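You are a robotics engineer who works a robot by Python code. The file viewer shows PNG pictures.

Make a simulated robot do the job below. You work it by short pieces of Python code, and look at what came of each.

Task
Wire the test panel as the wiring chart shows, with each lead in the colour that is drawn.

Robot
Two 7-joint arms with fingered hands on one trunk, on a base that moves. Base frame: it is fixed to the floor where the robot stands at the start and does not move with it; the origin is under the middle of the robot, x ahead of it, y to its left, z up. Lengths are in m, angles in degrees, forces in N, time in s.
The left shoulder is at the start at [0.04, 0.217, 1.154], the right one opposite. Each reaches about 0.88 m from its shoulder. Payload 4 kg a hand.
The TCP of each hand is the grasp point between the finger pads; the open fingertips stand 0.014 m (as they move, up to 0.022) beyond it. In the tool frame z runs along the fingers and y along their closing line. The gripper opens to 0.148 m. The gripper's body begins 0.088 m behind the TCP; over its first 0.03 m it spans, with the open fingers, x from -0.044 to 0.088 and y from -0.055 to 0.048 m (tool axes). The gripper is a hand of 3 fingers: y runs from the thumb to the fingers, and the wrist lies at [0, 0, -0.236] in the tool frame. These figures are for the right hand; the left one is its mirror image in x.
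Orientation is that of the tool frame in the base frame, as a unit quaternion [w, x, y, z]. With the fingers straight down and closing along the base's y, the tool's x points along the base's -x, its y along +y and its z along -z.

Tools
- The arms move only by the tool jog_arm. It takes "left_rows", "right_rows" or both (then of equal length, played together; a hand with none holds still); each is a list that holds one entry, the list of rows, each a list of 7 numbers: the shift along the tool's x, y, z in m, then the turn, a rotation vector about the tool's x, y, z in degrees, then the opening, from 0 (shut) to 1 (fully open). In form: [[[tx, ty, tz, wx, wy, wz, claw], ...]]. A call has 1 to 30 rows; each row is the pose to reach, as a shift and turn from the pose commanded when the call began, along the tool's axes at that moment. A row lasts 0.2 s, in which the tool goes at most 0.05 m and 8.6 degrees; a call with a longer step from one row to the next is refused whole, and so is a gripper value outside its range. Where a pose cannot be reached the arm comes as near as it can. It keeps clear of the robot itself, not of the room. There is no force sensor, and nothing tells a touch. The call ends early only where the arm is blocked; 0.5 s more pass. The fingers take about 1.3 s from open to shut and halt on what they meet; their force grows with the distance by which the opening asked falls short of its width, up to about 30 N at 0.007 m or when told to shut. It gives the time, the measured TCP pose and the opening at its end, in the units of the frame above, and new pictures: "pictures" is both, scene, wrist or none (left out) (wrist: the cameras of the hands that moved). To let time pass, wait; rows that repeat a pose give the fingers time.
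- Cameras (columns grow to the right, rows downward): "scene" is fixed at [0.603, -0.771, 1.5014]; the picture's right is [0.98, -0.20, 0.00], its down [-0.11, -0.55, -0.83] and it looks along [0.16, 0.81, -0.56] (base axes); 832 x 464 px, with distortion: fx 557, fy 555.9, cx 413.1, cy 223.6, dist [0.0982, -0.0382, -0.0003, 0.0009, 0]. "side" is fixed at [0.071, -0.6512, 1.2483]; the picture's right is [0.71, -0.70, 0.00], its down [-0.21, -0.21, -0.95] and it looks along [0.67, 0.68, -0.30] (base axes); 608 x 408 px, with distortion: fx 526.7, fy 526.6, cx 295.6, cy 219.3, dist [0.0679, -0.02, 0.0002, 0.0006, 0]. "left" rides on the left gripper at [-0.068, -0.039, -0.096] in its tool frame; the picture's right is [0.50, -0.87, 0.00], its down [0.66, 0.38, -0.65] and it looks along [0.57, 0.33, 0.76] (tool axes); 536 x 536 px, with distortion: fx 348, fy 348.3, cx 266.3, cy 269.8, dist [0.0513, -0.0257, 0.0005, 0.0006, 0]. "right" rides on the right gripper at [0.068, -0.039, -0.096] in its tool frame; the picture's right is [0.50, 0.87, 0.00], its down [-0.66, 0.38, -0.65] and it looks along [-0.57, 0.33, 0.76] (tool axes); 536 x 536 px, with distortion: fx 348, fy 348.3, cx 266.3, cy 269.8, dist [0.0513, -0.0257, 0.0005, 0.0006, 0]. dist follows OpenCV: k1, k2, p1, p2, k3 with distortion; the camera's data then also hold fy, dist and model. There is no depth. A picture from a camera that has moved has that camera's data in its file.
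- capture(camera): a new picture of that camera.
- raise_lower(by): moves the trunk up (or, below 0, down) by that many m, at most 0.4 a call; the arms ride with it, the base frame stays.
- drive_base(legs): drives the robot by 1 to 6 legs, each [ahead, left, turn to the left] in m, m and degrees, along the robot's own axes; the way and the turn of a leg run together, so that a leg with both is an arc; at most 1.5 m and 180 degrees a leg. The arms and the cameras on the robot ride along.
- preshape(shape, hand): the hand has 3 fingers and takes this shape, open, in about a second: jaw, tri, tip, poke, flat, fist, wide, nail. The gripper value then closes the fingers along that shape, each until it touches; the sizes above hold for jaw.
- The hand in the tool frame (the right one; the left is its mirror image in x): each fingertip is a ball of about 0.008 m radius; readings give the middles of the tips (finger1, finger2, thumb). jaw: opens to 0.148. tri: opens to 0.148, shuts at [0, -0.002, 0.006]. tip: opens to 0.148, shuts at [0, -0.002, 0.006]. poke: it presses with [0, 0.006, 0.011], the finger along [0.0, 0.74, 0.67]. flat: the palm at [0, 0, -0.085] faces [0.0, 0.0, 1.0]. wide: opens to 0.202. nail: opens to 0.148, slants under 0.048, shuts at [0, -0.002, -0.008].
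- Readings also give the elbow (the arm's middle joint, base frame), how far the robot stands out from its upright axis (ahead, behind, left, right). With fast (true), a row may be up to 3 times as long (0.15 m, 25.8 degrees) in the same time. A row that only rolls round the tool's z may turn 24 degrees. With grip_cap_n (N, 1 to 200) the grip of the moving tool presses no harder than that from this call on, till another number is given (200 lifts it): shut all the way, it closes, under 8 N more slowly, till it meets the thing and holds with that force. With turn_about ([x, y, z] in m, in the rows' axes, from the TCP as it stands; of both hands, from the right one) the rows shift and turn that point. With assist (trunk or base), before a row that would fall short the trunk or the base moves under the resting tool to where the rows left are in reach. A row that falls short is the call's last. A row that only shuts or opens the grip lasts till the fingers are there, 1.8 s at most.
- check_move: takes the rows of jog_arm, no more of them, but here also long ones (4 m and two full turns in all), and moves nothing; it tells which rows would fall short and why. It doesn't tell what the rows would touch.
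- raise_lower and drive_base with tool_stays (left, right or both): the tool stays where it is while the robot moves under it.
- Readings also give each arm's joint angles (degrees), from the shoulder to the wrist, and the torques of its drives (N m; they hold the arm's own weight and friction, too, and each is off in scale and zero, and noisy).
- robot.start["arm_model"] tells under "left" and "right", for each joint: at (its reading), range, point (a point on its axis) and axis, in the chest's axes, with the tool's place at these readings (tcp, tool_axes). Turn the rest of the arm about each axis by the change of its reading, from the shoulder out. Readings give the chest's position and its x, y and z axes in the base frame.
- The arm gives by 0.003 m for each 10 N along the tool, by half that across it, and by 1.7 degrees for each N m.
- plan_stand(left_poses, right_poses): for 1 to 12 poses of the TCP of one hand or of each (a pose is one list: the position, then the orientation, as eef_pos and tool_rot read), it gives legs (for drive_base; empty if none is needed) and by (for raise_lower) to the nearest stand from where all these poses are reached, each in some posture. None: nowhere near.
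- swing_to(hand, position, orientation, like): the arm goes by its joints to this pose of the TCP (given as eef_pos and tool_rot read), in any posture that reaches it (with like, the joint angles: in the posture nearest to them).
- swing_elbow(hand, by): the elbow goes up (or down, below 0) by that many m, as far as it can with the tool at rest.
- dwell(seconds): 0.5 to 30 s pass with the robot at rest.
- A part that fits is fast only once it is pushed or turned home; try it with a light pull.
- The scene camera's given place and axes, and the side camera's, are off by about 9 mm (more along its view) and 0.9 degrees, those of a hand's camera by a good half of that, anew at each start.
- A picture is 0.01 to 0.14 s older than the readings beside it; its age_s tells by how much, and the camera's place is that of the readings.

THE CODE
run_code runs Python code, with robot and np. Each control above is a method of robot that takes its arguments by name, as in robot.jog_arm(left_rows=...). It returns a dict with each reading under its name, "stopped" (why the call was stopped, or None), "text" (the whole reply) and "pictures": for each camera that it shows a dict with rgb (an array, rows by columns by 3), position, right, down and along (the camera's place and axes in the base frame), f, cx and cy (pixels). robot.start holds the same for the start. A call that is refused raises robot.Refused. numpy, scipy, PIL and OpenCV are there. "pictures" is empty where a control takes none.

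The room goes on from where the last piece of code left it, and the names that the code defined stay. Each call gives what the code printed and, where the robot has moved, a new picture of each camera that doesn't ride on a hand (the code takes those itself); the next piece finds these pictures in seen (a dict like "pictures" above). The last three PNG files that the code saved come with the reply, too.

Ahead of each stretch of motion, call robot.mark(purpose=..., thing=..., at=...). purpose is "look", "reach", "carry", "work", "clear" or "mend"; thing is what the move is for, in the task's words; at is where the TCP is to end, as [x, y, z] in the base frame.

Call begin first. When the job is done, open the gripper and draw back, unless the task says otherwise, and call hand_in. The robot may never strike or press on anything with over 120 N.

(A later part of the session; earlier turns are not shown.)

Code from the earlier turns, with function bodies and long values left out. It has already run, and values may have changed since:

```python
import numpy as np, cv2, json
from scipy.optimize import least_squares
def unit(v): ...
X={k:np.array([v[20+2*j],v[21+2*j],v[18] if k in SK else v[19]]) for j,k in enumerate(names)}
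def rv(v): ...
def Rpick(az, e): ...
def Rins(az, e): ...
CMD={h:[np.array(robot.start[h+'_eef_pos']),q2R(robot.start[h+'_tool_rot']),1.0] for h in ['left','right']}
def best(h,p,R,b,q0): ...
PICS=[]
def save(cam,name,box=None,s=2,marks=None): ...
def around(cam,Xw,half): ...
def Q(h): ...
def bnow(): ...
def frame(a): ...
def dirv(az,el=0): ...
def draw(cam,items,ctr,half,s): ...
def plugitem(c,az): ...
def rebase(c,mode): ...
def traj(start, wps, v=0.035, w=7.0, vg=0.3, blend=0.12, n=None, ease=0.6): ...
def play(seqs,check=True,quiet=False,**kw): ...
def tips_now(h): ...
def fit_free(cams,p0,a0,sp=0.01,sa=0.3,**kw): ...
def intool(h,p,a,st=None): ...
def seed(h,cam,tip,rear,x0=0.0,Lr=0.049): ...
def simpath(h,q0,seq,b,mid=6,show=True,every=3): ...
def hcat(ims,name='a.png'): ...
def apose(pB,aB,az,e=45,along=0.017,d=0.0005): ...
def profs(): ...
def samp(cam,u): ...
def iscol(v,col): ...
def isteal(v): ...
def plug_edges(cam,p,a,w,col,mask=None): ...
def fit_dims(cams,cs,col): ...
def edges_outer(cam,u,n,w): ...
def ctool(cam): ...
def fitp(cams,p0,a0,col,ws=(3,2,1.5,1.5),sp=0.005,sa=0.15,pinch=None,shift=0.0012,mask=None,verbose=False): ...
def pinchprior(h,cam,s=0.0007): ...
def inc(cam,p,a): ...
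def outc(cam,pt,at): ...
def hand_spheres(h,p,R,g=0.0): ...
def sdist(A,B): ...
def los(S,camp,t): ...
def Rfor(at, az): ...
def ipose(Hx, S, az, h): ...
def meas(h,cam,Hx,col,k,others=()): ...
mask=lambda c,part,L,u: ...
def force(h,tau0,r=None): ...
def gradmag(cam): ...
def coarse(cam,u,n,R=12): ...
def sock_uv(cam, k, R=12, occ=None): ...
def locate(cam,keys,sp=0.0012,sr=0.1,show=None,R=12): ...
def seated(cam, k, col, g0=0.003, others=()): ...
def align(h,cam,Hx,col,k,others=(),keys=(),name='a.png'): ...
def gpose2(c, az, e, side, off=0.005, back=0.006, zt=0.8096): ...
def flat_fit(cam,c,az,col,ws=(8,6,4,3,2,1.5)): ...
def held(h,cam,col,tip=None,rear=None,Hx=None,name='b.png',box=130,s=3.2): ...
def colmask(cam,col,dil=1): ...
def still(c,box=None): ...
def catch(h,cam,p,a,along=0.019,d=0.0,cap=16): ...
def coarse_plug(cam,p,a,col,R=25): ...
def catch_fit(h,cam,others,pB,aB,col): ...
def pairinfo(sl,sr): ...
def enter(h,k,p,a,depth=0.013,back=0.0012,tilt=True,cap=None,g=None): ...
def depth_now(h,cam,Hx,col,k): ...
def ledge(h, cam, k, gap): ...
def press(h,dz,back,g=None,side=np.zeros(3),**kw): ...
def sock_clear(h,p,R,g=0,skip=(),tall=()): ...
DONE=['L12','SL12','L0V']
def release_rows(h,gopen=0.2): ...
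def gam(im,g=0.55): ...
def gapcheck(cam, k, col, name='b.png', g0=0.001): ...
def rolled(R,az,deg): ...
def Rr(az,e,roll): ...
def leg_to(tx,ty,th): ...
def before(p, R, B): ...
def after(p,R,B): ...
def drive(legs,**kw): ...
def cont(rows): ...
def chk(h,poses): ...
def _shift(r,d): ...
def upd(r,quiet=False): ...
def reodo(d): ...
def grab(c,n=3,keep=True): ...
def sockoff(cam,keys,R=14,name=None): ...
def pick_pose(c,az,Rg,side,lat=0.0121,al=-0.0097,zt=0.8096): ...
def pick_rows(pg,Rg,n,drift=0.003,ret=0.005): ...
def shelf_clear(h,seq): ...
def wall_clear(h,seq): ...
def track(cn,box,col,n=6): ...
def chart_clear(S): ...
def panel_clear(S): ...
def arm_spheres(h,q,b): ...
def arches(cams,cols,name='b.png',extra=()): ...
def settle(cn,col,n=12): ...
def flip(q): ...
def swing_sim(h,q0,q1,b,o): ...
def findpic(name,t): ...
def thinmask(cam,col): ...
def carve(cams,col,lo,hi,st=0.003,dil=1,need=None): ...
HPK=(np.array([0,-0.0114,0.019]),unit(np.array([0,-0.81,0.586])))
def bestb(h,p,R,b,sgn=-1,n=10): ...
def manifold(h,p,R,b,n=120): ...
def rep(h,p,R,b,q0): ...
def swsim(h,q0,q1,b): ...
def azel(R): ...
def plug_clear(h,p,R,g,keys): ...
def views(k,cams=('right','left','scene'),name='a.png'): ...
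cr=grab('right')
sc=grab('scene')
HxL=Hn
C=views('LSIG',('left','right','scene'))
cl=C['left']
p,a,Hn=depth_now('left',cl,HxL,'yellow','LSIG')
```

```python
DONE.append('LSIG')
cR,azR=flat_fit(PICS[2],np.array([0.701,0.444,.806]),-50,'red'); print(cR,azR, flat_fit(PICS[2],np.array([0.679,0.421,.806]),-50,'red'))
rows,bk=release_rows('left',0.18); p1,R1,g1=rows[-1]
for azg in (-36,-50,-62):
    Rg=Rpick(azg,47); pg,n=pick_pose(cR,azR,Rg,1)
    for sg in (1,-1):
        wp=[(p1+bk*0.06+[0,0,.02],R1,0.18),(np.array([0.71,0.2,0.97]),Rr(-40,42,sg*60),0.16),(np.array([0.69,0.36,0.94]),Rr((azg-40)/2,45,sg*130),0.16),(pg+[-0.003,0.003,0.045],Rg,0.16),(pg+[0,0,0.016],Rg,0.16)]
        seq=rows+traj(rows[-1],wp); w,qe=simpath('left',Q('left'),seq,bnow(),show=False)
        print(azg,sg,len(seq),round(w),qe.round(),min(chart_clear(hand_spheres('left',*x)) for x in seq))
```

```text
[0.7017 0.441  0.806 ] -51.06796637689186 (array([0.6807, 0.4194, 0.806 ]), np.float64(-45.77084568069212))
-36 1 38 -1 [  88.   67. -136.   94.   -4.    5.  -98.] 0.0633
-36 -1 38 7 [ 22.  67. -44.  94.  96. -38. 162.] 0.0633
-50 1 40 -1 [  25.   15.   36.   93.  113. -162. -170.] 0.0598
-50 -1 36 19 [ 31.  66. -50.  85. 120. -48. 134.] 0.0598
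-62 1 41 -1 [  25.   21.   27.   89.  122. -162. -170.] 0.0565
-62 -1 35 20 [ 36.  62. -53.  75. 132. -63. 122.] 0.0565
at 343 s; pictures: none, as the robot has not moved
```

```python
azg=-51; sg=-1; Rg=Rpick(azg,47); pg,n=pick_pose(cR,azR,Rg,1)
wp=[(p1+bk*0.06+[0,0,.02],Rr(-35,35,-6),0.18),(np.array([0.705,0.2,0.96]),Rr(-40,42,sg*65),0.16),(np.array([0.68,0.36,0.93]),Rr(-46,45,sg*135),0.16),(pg+[-0.006,0.0,0.045],Rr(azg,47,-176),0.16),(pg+[0,0,0.016],Rg,0.16)]
seq=rows+traj(rows[-1],wp,ease=0.4); print(len(seq),simpath('left',Q('left'),seq,bnow(),show=False),min(chart_clear(hand_spheres('left',*x)) for x in seq)); pairinfo(seq,[tuple(CMD['right'])])
robot.mark(purpose='clear',thing='yellow plug in left motor SIG',at=[float(v) for v in seq[7][0]])
print(chk('left',seq[1::2]+[seq[-1]])['text'][:200])
play({'left':seq[:8]},check=False,quiet=True)
cl=grab('left'); save(cl,'b.png',box=around(cl,X['LSIG']+[0,0,.01],50),s=6)
robot.mark(purpose='reach',thing='red lead',at=[float(v) for v in pg])
play({'left':seq[8:]},check=False)
cl=grab('left'); c2,az2=flat_fit(cl,cR,azR,'red'); print(c2,az2); offc=ctool(cl)[0]-CMD['left'][0]; print(offc)
hcat([gam(save(cl,None,s=1.6),0.8),draw(cl,[plugitem(c2,az2)],c2,100,4)],'a.png')
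```

```text
33 (np.float64(19.13154085264385), array([ 29.0165,  64.7209, -47.1394,  83.9024, 120.1735, -51.1469, 134.2464])) 0.0596
hand gap 0.129 span [0.24, 0.23, 0.22, 0.22, 0.23, 0.25, 0.28, 0.3, 0.34, 0.37, 0.41, 0.45, 0.48, 0.51, 0.55, 0.57, 0.59]
every row is in reach
left fingertips at the last pose, as now bent (base frame): [[0.71, 0.455, 0.833], [0.694, 0.443, 0.832], [0.702, 0.449, 0.84]]
left t 350.7 p [0.6993 0.4503 0.836 ] err mm [-2.2  1.  -0.7] deg 0.19 gap 0.0244 q [ 30.  67. -50.  86. 120. -49. 134.] elb [np.float64(0.3355851771568277), np.float64(0.6108811229509985), np.float64(1.1003)]
   tips [[-0.0172, 0.0093, 0.006], [0.0178, 0.0102, 0.0053], [-0.0001, -0.0199, 0.0066]] tau [6.84, 12.89, 7.76, 1.24, 0.38, 0.14, 0.11]
[0.6987 0.4372 0.806 ] -42.5692339558258
[-0.0015  0.0021 -0.0016]
at 351 s; pictures: scene, side, b.png, a.png
```

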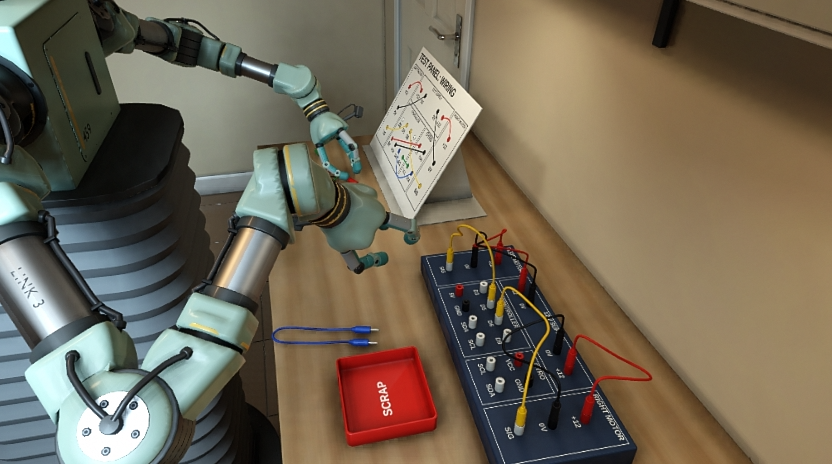

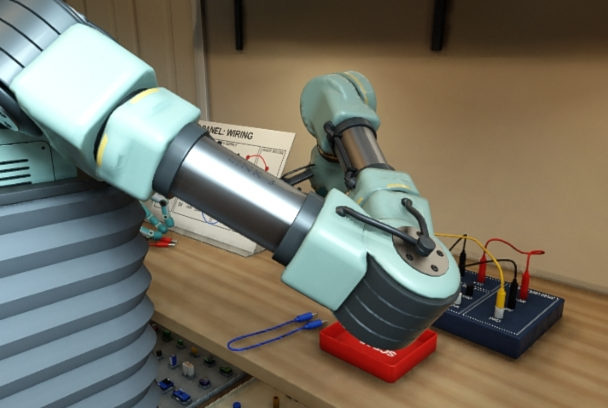

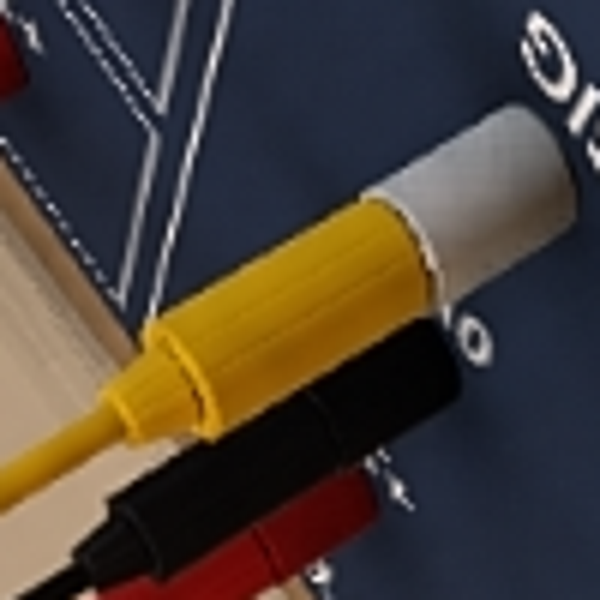

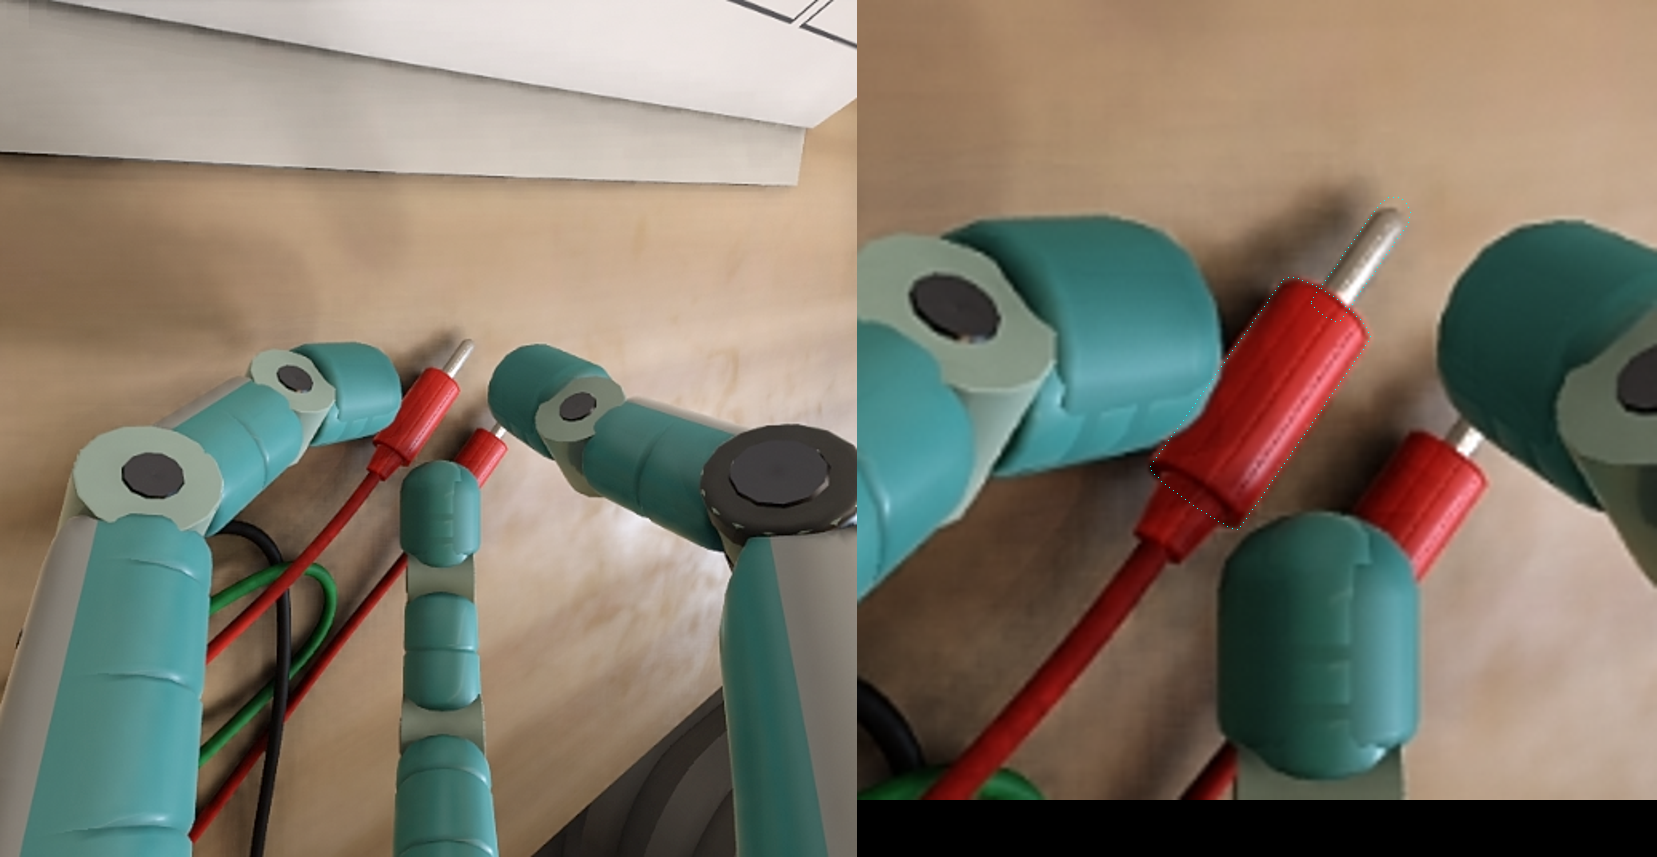

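```python
sd=grab('side')
p0=c2+dirv(az2)*.013; 
pf,af,of=fitp([cl,PICS[2],sd],p0,dirv(-47,-6),'red',ws=(4,3,2,1.5,1.5),sp=0.002,sa=0.2,shift=0.003,verbose=True)
print(pf,af,'az',np.degrees(np.arctan2(af[1],af[0])),'el',np.degrees(np.arcsin(af[2])),'centre',pf-af*.013)
def tilt_fit(cam,c,az,col,el=-5):
    def mk(v):
        e=v[3]*1e3; z=0.8+max(0.006*np.cos(np.radians(e)),0.002+0.014*np.sin(np.radians(-e)))+(0.026*np.sin(np.radians(e)) if e>0 else 0)
        return np.array([v[0],v[1],z]),dirv(v[2]*1e3,e)
    p=c+dirv(az)*.013; v=np.array([p[0],p[1],az/1e3,el/1e3])
    for w in (6,4,3,2,1.5,1.5):
        p,a1=mk(v); F1=frame(a1); E=plug_edges(cam,p,a1,w,col)
        def rs(v):
            p,a=mk(v); M=rv(np.cross(a1,a))@F1; r=[[(v[2]*1e3-az)/15,(v[3]*1e3-el)/10]]
            for part,L,e,n,wt in E:
                x=(np.sum((cam.proj(p+L@M.T)-e)*n,1)-0.2)*wt/max(0.5,w/3); r.append(np.sign(x)*np.sqrt(np.log1p(x*x)))
            return np.concatenate(r)
        v=least_squares(rs,v,x_scale=1e-3).x
    p,a=mk(v); print('tilt fit centre',(p-a*.013).round(4),'az',round(v[2]*1e3,1),'el',round(v[3]*1e3,1)); return p,a
pt_,at_=tilt_fit(cl,c2,az2,'red')
hcat([draw(cl,[('plug',pf,af)],c2,70,4),draw(cl,[('plug',pt_,at_)],c2,70,4),save(sd,None,box=around(sd,c2,25),s=11)],'a.png')
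```

```text
n [145, 100, 23] sd mm [0.17 0.43 0.59] deg [0.1 0.2] nuis [-0.    0.   -0.04 -2.21  2.29 -0.1  -0.71 -1.1   0.01]
[0.7079 0.4289 0.8061] [ 0.6642 -0.7371 -0.1249] az -47.97761502946742 el -7.175735363702677 centre [0.6992 0.4385 0.8077]
tilt fit centre [0.6992 0.4383 0.8075] az -47.6 el -6.8
at 351 s; pictures: a.png
```

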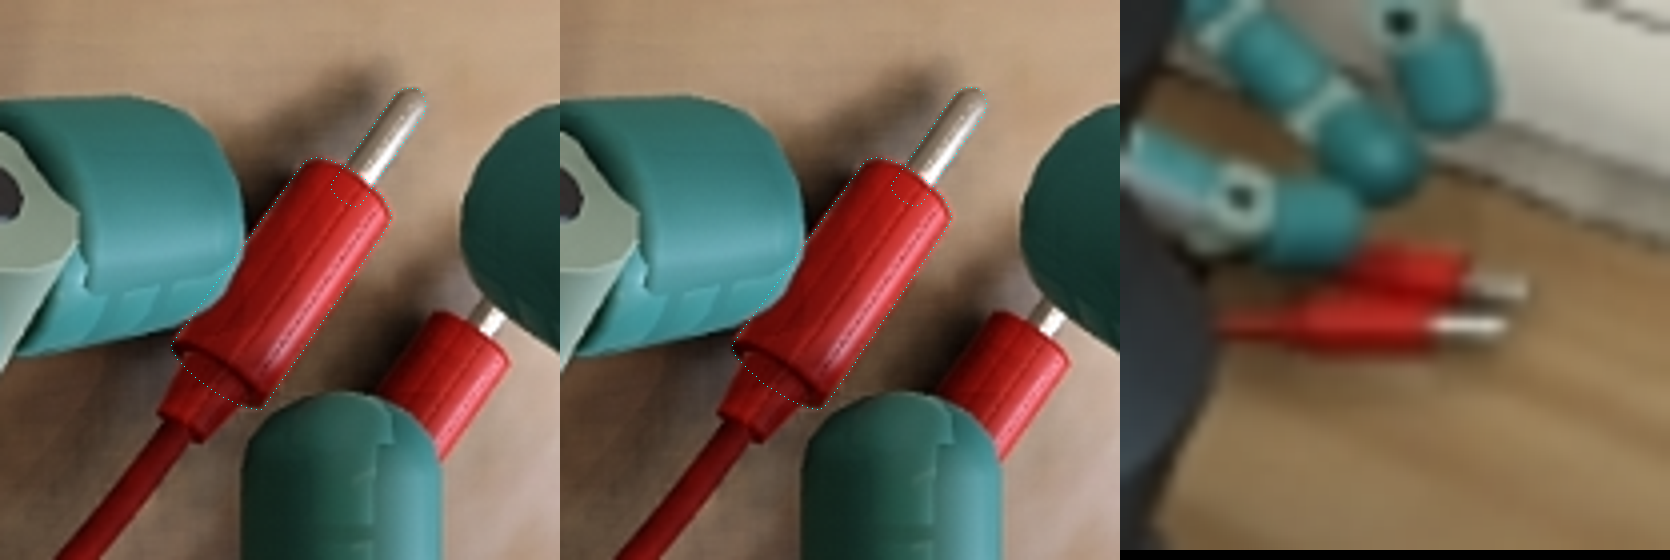

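```python
c2=np.array([0.6992,0.4383,0.806]); az2=-47.6
pg,n=pick_pose(c2-offc*[1,1,0],az2,Rg,1,zt=0.8106); print(pg,CMD['left'][0])
rows=pick_rows(pg,Rg,n)
rows=[(0.5*(CMD['left'][0]+rows[0][0])*[0,0,1]+(0.25*CMD['left'][0]+0.75*rows[0][0])*[1,1,0],Rg,0.16)]+rows
play({'left':rows},grip_cap_n=16)
cl=grab('left'); hcat([gam(save(cl,None,box=(100,120,440,440),s=2.6),0.8)],'a.png')
HxL=held('left',cl,'red',Hx=HPK)
```

```text
[0.6998 0.4442 0.8217] [0.7015 0.4493 0.8367]
left t 353.7 p [0.6976 0.4427 0.8165] err mm [-0.7 -0.2  1.6] deg 0.21 gap 0.0179 q [ 28.  65. -50.  85. 118. -46. 133.] elb [np.float64(0.33668517715682766), np.float64(0.6055811229509985), np.float64(1.0954)]
   tips [[-0.0113, 0.0014, 0.0013], [0.0097, 0.0022, 0.0025], [-0.0001, -0.0071, 0.0]] tau [6.5, 12.53, 7.56, 1.62, 0.58, 0.25, 0.11]
world [0.7133 0.4287 0.8087] [ 0.672 -0.739  0.058] | in hand [ -1.9 -10.8  18.9] [-0.055 -0.77   0.636] theta 50 pinch above shoulder 20.6 axis beyond tips 5.1
at 354 s; pictures: scene, side, a.png, b.png
```

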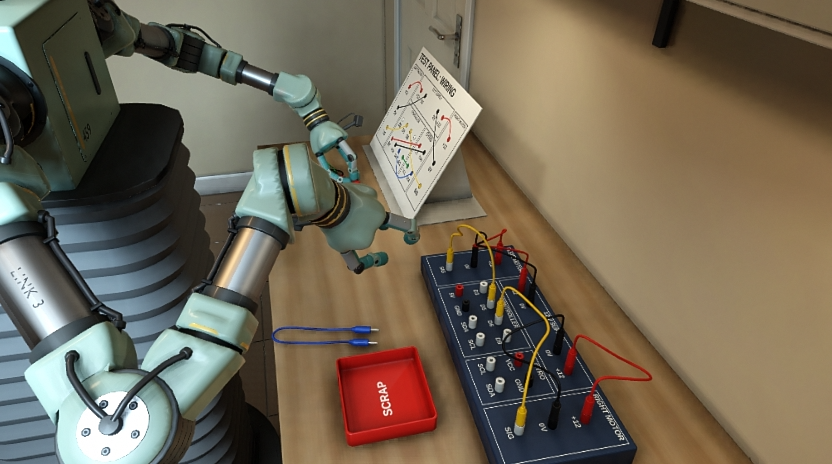

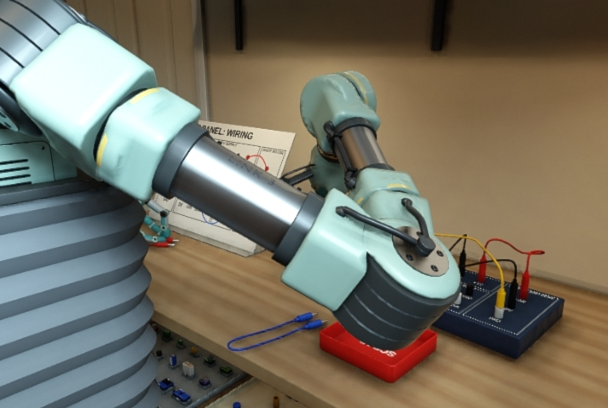

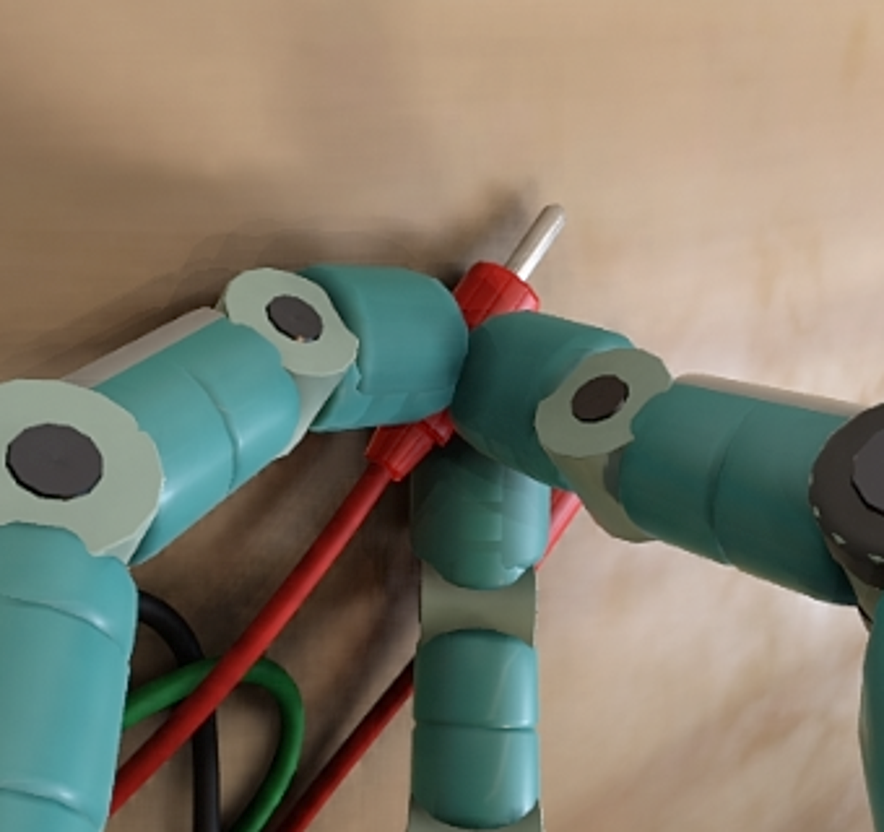

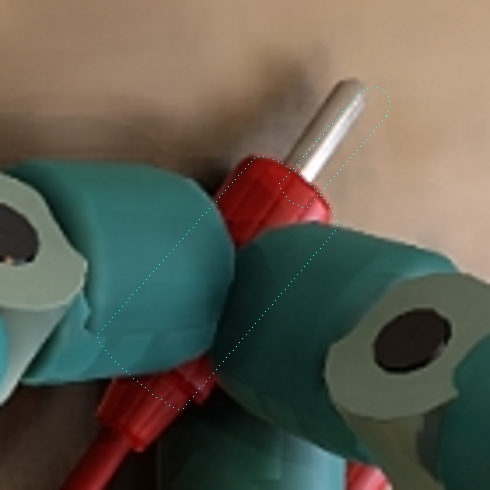

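```python
HxL=held('left',cl,'red',Hx=(np.array([-0.001,-0.008,0.021]),unit(np.array([-0.05,-0.69,0.72]))))
sc=grab('scene')
for pw in ([0.71,-0.22,0.97],[0.72,-0.25,0.96],[0.74,-0.22,0.97]):
    m,q=best('right',np.array(pw),Rins(38,45),bnow(),Q('right')); S=np.vstack([arm_spheres('right',q,bnow()),hand_spheres('right',np.array(pw),Rins(38,45),0.28)])
    print(pw,round(m),[round(los(S,sc.p,np.array(t)),3) for t in ([0.53,0.5,0.8],[0.65,0.45,0.8],[0.6,0.6,0.8],[0.68,0.3,0.8])],sock_clear('right',np.array(pw),Rins(38,45),0.28,tall=DONE)[0])
p0,R0,g0=CMD['left']
lift=[(p0+[0,0,.006],R0,0),(p0+[0,0,.016],R0,0)]
sl=lift+traj(lift[-1],[(np.array([0.705,0.43,1.03]),R0,0),(np.array([0.705,0.42,1.2]),R0,0)],v=0.022)
print(len(sl),simpath('left',Q('left'),sl,bnow(),every=3),min(chart_clear(hand_spheres('left',*x)) for x in sl))
```

```text
world [0.7136 0.429  0.8074] [ 0.707 -0.704 -0.064] | in hand [-2.4 -9.9 19.8] [-0.104 -0.683  0.723] theta 44 pinch above shoulder 21.1 axis beyond tips 3.8
[0.71, -0.22, 0.97] 27 [np.float64(0.054), np.float64(0.053), np.float64(0.073), np.float64(0.035)] [(0.1439, 'GSCL'), (0.1472, 'GSDA')]
[0.72, -0.25, 0.96] 33 [np.float64(0.077), np.float64(0.072), np.float64(0.094), np.float64(0.048)] [(0.13, 'GSDA'), (0.1308, 'RSIG')]
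[0.74, -0.22, 0.97] 33 [np.float64(0.059), np.float64(0.045), np.float64(0.071), np.float64(0.017)] [(0.1266, 'GSCL'), (0.1301, 'GSDA')]
0 [ 29.  64. -50.  84. 120. -48. 133.] e 0.0 tcp [0.7  0.44 0.82] wr [0.6  0.57 0.99] el [0.34 0.6  1.09]
3 [ 31.  67. -50.  88. 119. -49. 137.] e 0.0 tcp [0.7  0.44 0.85] wr [0.6  0.57 1.02] el [0.34 0.61 1.11]
6 [ 36.  71. -51.  94. 119. -52. 145.] e 0.0 tcp [0.7  0.44 0.9 ] wr [0.6  0.56 1.07] el [0.33 0.62 1.14]
9 [ 44.  74. -51.  99. 120. -59. 155.] e 0.0 tcp [0.7  0.43 0.97] wr [0.6  0.56 1.14] el [0.33 0.63 1.17]
12 [ 53.  76. -51. 102. 124. -68. 164.] e 0.0 tcp [0.7  0.43 1.04] wr [0.6  0.55 1.21] el [0.34 0.63 1.19]
15 [ 78.  77. -69. 102. 131. -73. 170.] e 0.0001 tcp [0.7  0.43 1.11] wr [0.6  0.55 1.28] el [0.34 0.63 1.23]
18 [ 115.   76. -103.  101.  139.  -73.  170.] e 0.0 tcp [0.7  0.42 1.16] wr [0.6  0.55 1.34] el [0.34 0.63 1.28]
21 [ 129.   74. -115.   99.  144.  -74.  170.] e 0.0001 tcp [0.7  0.42 1.2 ] wr [0.6  0.55 1.37] el [0.34 0.63 1.31]
22 (np.float64(2.0), array([ 129.3216,   73.5917, -115.4416,   98.5867,  143.9798,  -74.1876,  170.    ])) 0.0647
at 354 s; pictures: b.png
```

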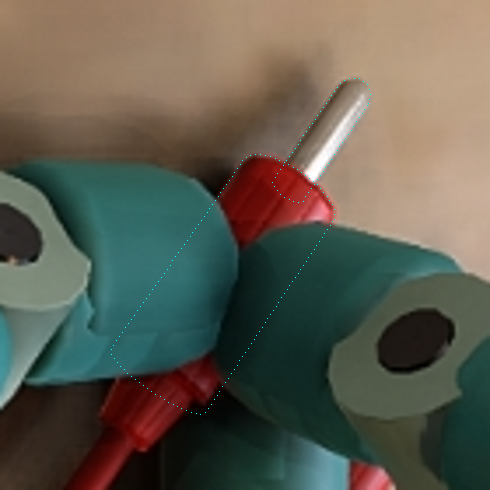

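```python
sl=lift+traj(lift[-1],[(np.array([0.703,0.435,0.90]),Rr(azg,47,-178),0),(np.array([0.70,0.43,1.02]),Rr(azg,47,-160),0)],v=0.02)
print(len(sl),simpath('left',Q('left'),sl,bnow(),show=False)); print(-(sl[-1][1]@HxL[1]))
PWR=np.array([0.72,-0.23,0.97])
sr=traj(tuple(CMD['right']),[(PWR,Rins(35,45),0.28)],n=10)
robot.mark(purpose='carry',thing='red lead',at=[0.70,0.43,1.02])
play({'left':sl,'right':sr})
sc=grab('scene'); sd=grab('side'); cl=grab('left')
save(sc,'a.png',box=(240,40,420,220),s=5.5); save(sd,'b.png',box=(110,90,260,270),s=5.5); save(cl,'c.png',s=1.7)
```

```text
14 (np.float64(28.510109831431834), array([ 48.0647,  76.0346, -48.0908, 102.3671, 122.4959, -65.6375, 142.3955]))
[-0.5166  0.8536  0.0666]
left t 357.5 p [0.6987 0.4294 1.0195] err mm [-1.3 -0.6 -0.5] deg 0.15 gap 0.0175 q [ 47.  76. -46. 104. 121. -66. 144.] elb [np.float64(0.3274851771568277), np.float64(0.6333811229509985), np.float64(1.1824)]
   tips [[-0.0096, 0.0018, 0.0028], [0.0097, 0.0022, 0.0025], [-0.0001, -0.0071, 0.0]] tau [7.03, 10.22, 9.12, 0.66, 0.25, 0.26, 0.19]
right t 357.5 p [ 0.72   -0.2309  0.9698] err mm [-0.  -0.9 -0.2] deg 0.31 gap 0.0412 q [ 22.  59. -18. 116.  87. -74.  19.] elb [np.float64(0.34118517715682767), np.float64(-0.4551188770490015), np.float64(1.0687)]
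   tips [[0.0249, 0.0147, 0.0061], [-0.025, 0.0139, 0.0057], [0.0001, -0.0297, 0.0062]] tau [12.3, 9.8, 8.37, 0.78, -0.05, 0.44, 0.1]
at 358 s; pictures: scene, side, a.png, b.png, c.png
```

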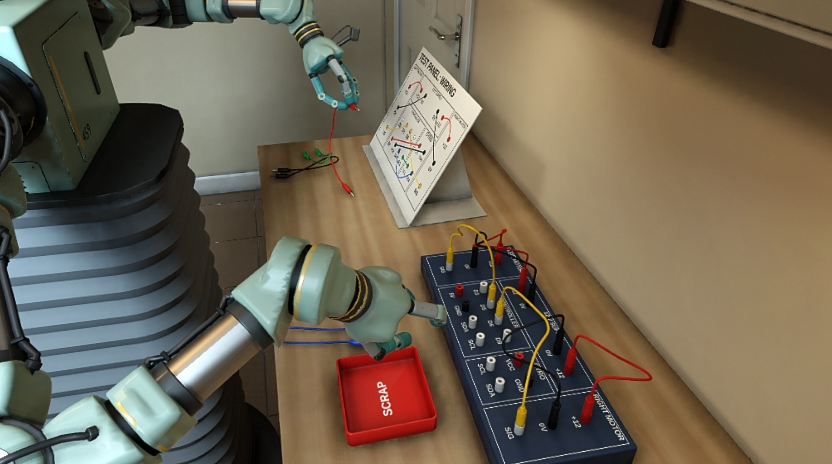

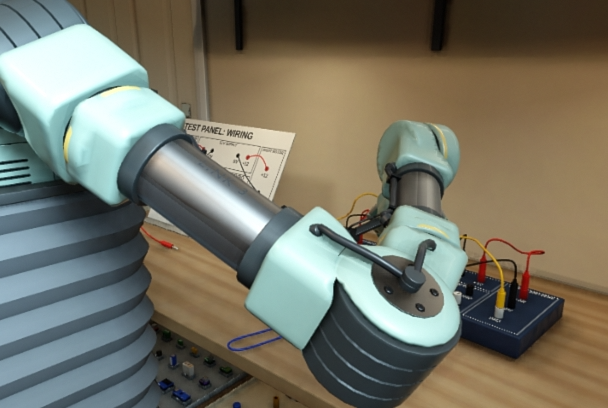

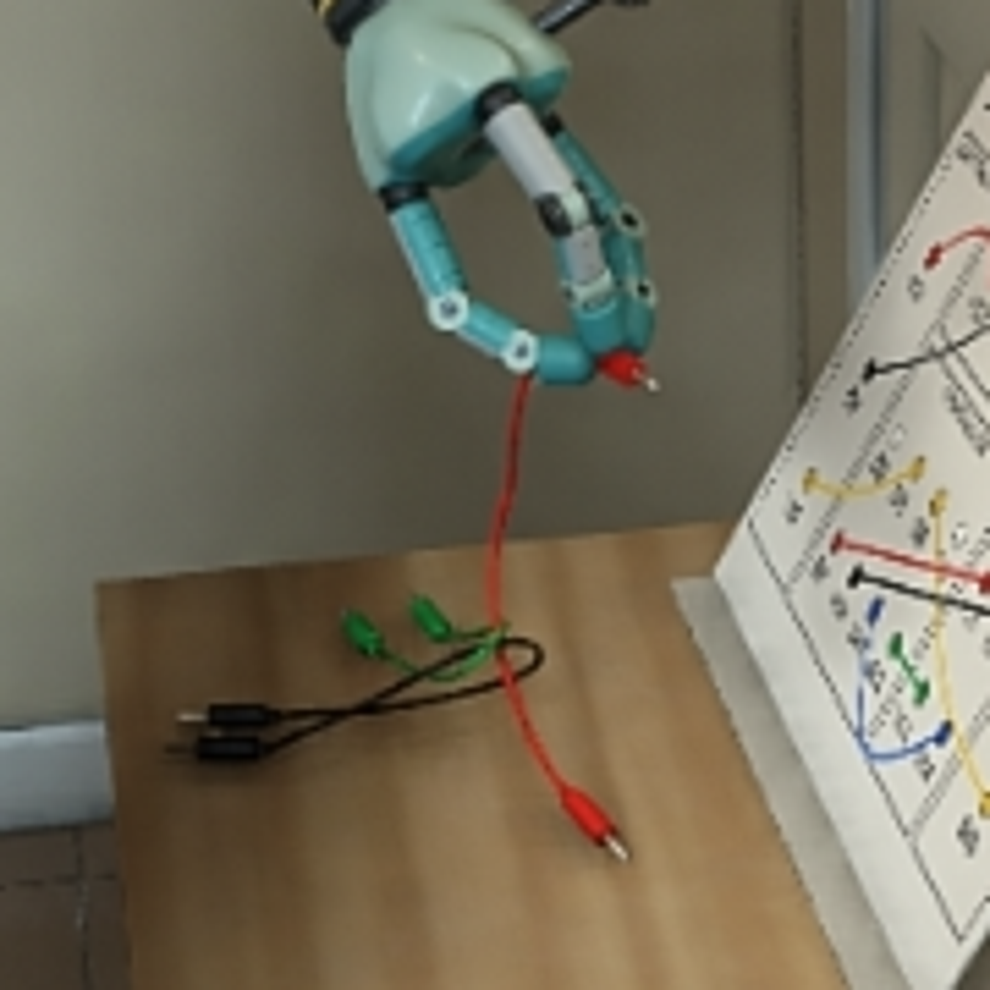

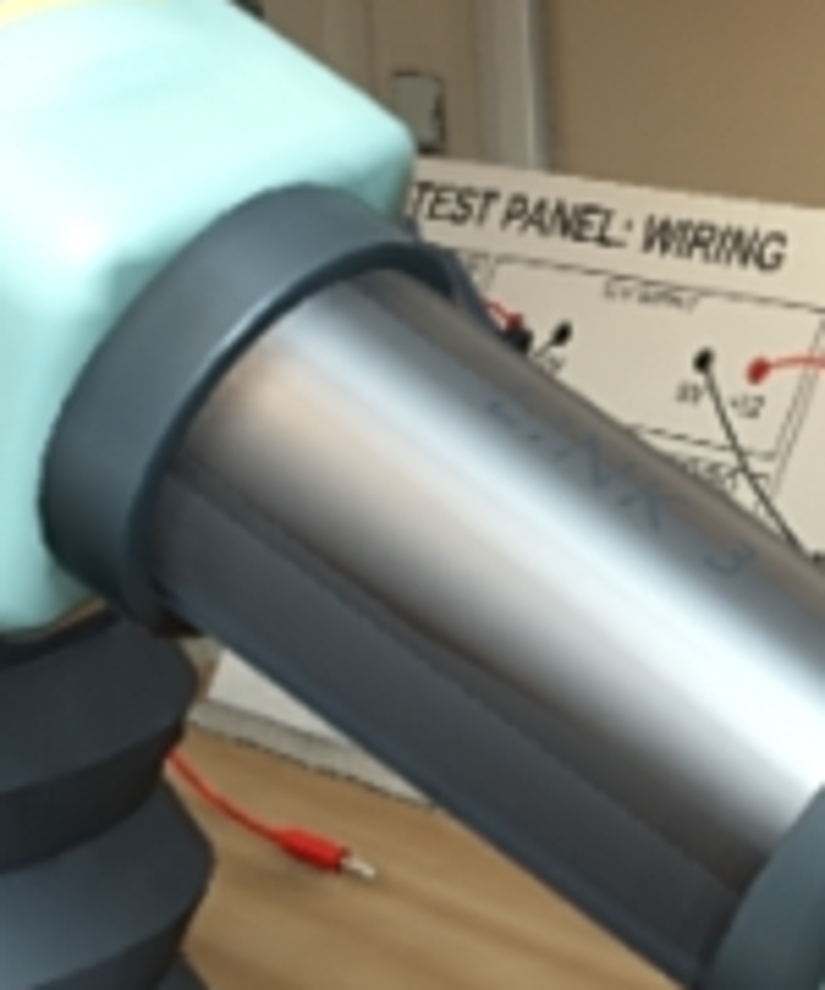

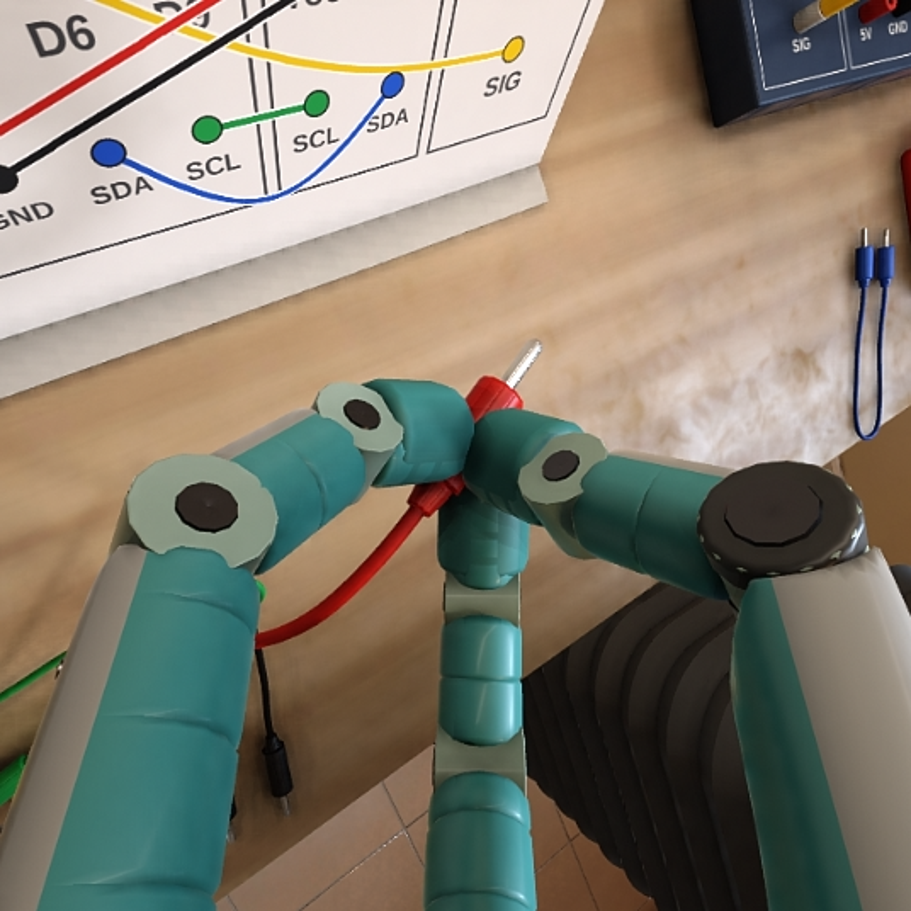

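```python
sl=traj(tuple(CMD['left']),[(np.array([0.69,0.435,1.135]),Rr(azg,47,-140),0)],v=0.014)
print(len(sl),simpath('left',Q('left'),sl,bnow(),show=False))
robot.mark(purpose='carry',thing='red lead',at=[0.69,0.435,1.135])
play({'left':sl})
sc=grab('scene'); sd=grab('side'); cl=grab('left')
save(sc,'a.png',box=(240,40,420,220),s=5.5); save(cl,'c.png',s=1.7)
```

```text
10 (np.float64(29.73924197587968), array([ 61.889 ,  76.7609, -43.2309, 102.8531, 132.7507, -85.3755, 137.0308]))
left t 360.3 p [0.6891 0.4343 1.1362] err mm [-0.9 -0.7  1.2] deg 0.11 gap 0.0175 q [ 61.  77. -41. 104. 133. -86. 138.] elb [np.float64(0.3349851771568277), np.float64(0.6400811229509985), np.float64(1.2109)]
   tips [[-0.0096, 0.0018, 0.0028], [0.0097, 0.0022, 0.0025], [-0.0001, -0.0071, 0.0]] tau [6.34, 8.12, 8.87, 0.31, 0.3, 0.29, 0.08]
at 361 s; pictures: scene, side, a.png, c.png
```

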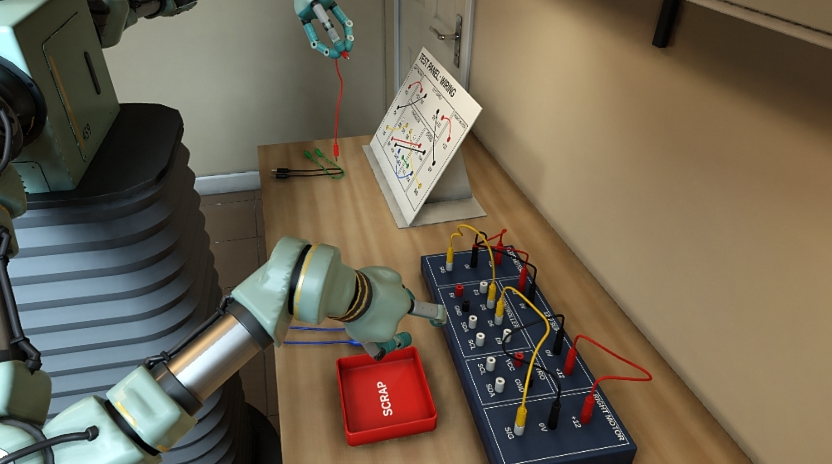

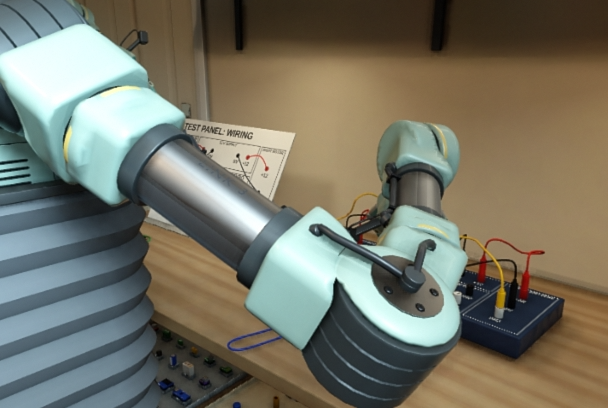

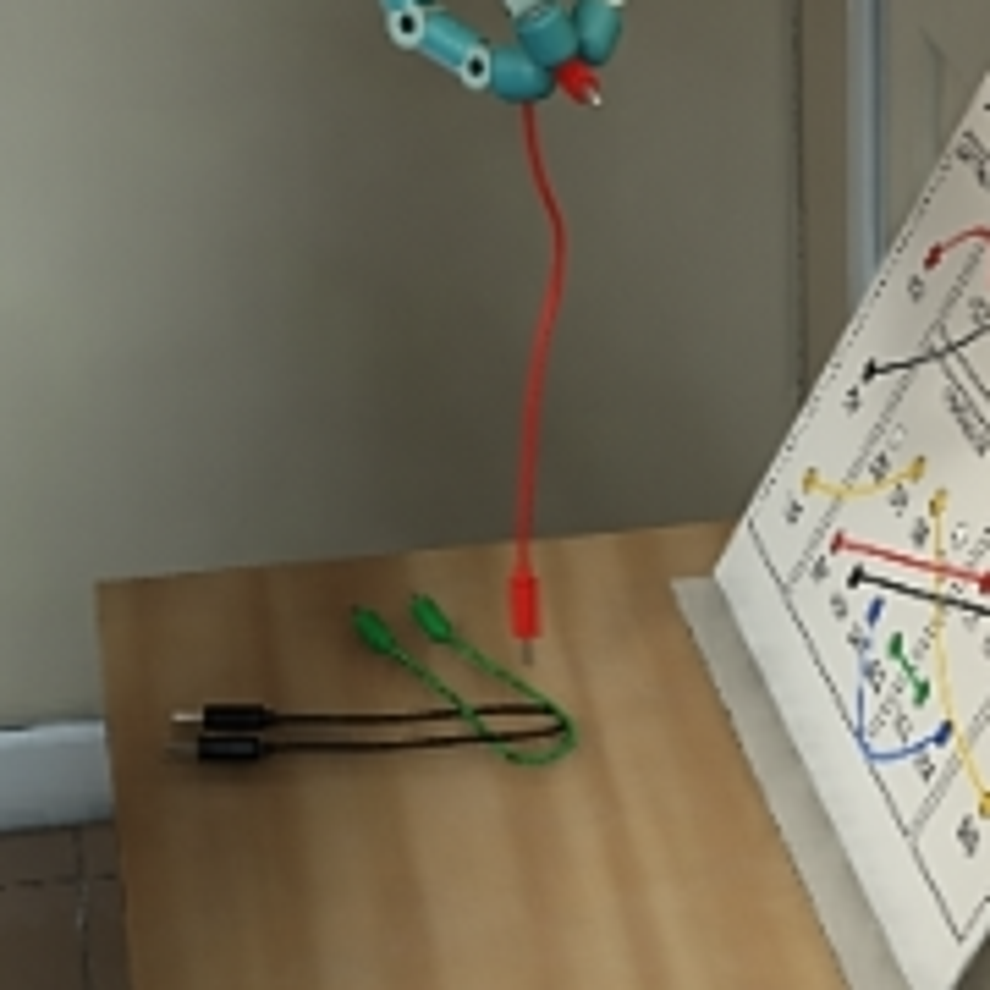

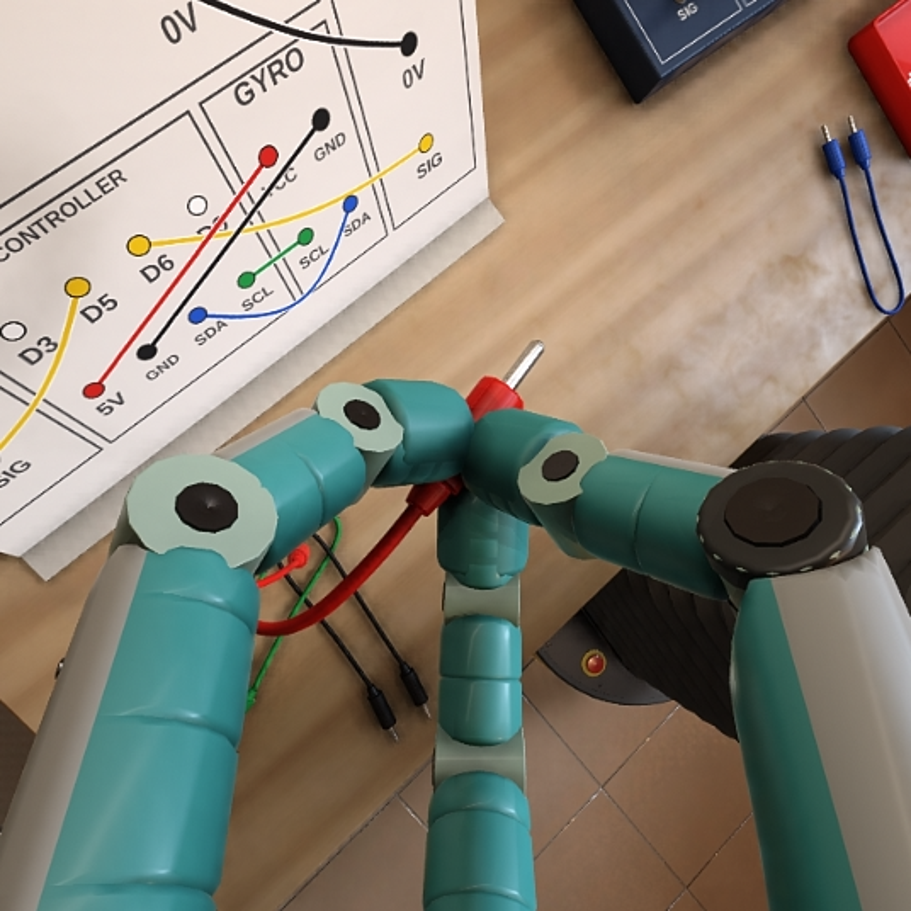

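```python
PH=np.array([0.72,-0.04,1.22])
sl=traj(tuple(CMD['left']),[(np.array([0.69,0.30,1.19]),Rr(-44,47,-85),0),(np.array([0.71,0.06,1.22]),Rr(-35,48,-15),0),(PH,Rins(-32,48),0)],ease=0.8)
print(len(sl),simpath('left',Q('left'),sl,bnow(),every=5),min(chart_clear(hand_spheres('left',*x)) for x in sl),shelf_clear('left',sl))
sr=traj(tuple(CMD['right']),[(np.array([0.705,-0.16,1.015]),Rins(36,45),0.28)],n=8)
sr=[tuple(CMD['right'])]*(len(sl)-11)+sr; pairinfo(sl,sr)
robot.mark(purpose='carry',thing='red lead',at=[float(v) for v in PH])
play({'left':sl,'right':sr})
```

```text
0 [ 61.  76. -41. 104. 132. -86. 137.] e 0.0001 tcp [0.69 0.43 1.14] wr [0.59 0.55 1.31] el [0.34 0.63 1.21]
5 [ 67.  71. -42. 112. 126. -89. 132.] e 0.0 tcp [0.69 0.37 1.16] wr [0.58 0.49 1.33] el [0.37 0.62 1.21]
10 [ 78.  56. -46. 122. 118. -99. 125.] e 0.0 tcp [0.69 0.27 1.19] wr [0.58 0.37 1.37] el [0.46 0.57 1.22]
15 [  89.   33.  -58.  120.  110. -109.  114.] e 0.0 tcp [0.7  0.12 1.21] wr [0.58 0.22 1.39] el [0.56 0.46 1.25]
20 [  95.   13.  -65.  109.  103. -112.  100.] e 0.0 tcp [ 0.72 -0.    1.22] wr [0.58 0.09 1.4 ] el [0.6  0.34 1.28]
23 [  96.    7.  -68.  104.  100. -111.   96.] e 0.0 tcp [ 0.72 -0.04  1.22] wr [0.59 0.04 1.4 ] el [0.6  0.3  1.29]
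24 (np.float64(21.408842514164633), array([  96.1216,    7.2321,  -67.8302,  103.5009,  100.0423, -111.0002,   95.8731])) 0.2259 0.161
hand gap 0.156 span [0.68, 0.67, 0.65, 0.62, 0.59, 0.54, 0.5, 0.43, 0.37, 0.31, 0.26, 0.24]
left t 366.8 p [ 0.7181 -0.0418  1.2216] err mm [-1.9 -1.8  1.6] deg 0.18 gap 0.0173 q [  92.    5.  -62.  105.  102. -121.  100.] elb [np.float64(0.6042851771568276), np.float64(0.2874811229509985), np.float64(1.2671)]
   tips [[-0.0096, 0.0018, 0.0028], [0.0097, 0.0022, 0.0025], [-0.0001, -0.0071, 0.0]] tau [11.89, -0.55, 7.47, 0.02, -0.87, -0.18, 0.16]
right t 366.8 p [ 0.7042 -0.163   1.0148] err mm [-0.8 -3.  -0.2] deg 0.44 gap 0.0415 q [ 34.  55. -26. 128.  87. -87.  40.] elb [np.float64(0.3891851771568277), np.float64(-0.4398188770490015), np.float64(1.0671)]
   tips [[0.0249, 0.0147, 0.0061], [-0.025, 0.0139, 0.0057], [0.0001, -0.0297, 0.0062]] tau [11.41, 7.47, 7.8, -0.19, -0.15, 0.43, 0.08]
at 367 s; pictures: scene, side
```

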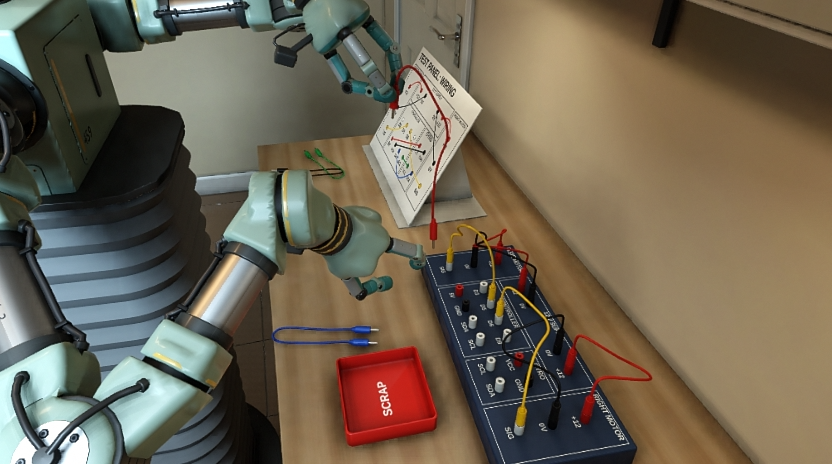

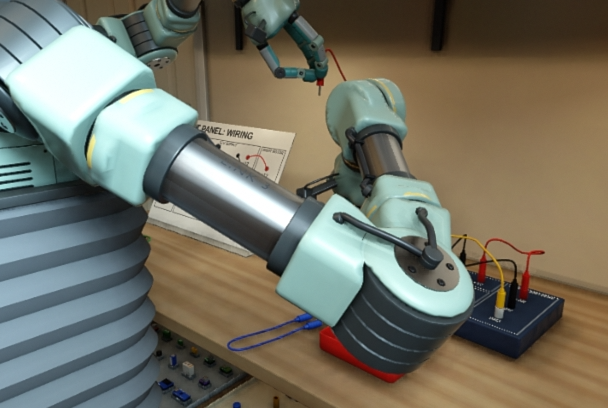

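```python
track('scene',(400,170,450,240),'red',n=6)
sc=grab('scene'); sd=grab('side'); cl=grab('left'); cr=grab('right')
hcat([gam(save(cl,None,s=1.5),0.8),gam(save(cr,None,s=1.5),0.8)],'a.png')
save(sc,'b.png',box=(330,50,490,290),s=4)
```

```text
[(None, np.float64(423.4), np.float64(205.1), 284), (None, np.float64(422.6), np.float64(204.8), 286), (None, np.float64(422.1), np.float64(204.3), 283), (None, np.float64(422.0), np.float64(204.4), 285), (None, np.float64(422.0), np.float64(204.3), 279), (None, np.float64(422.0), np.float64(204.3), 286)]
at 371 s; pictures: a.png, b.png
```

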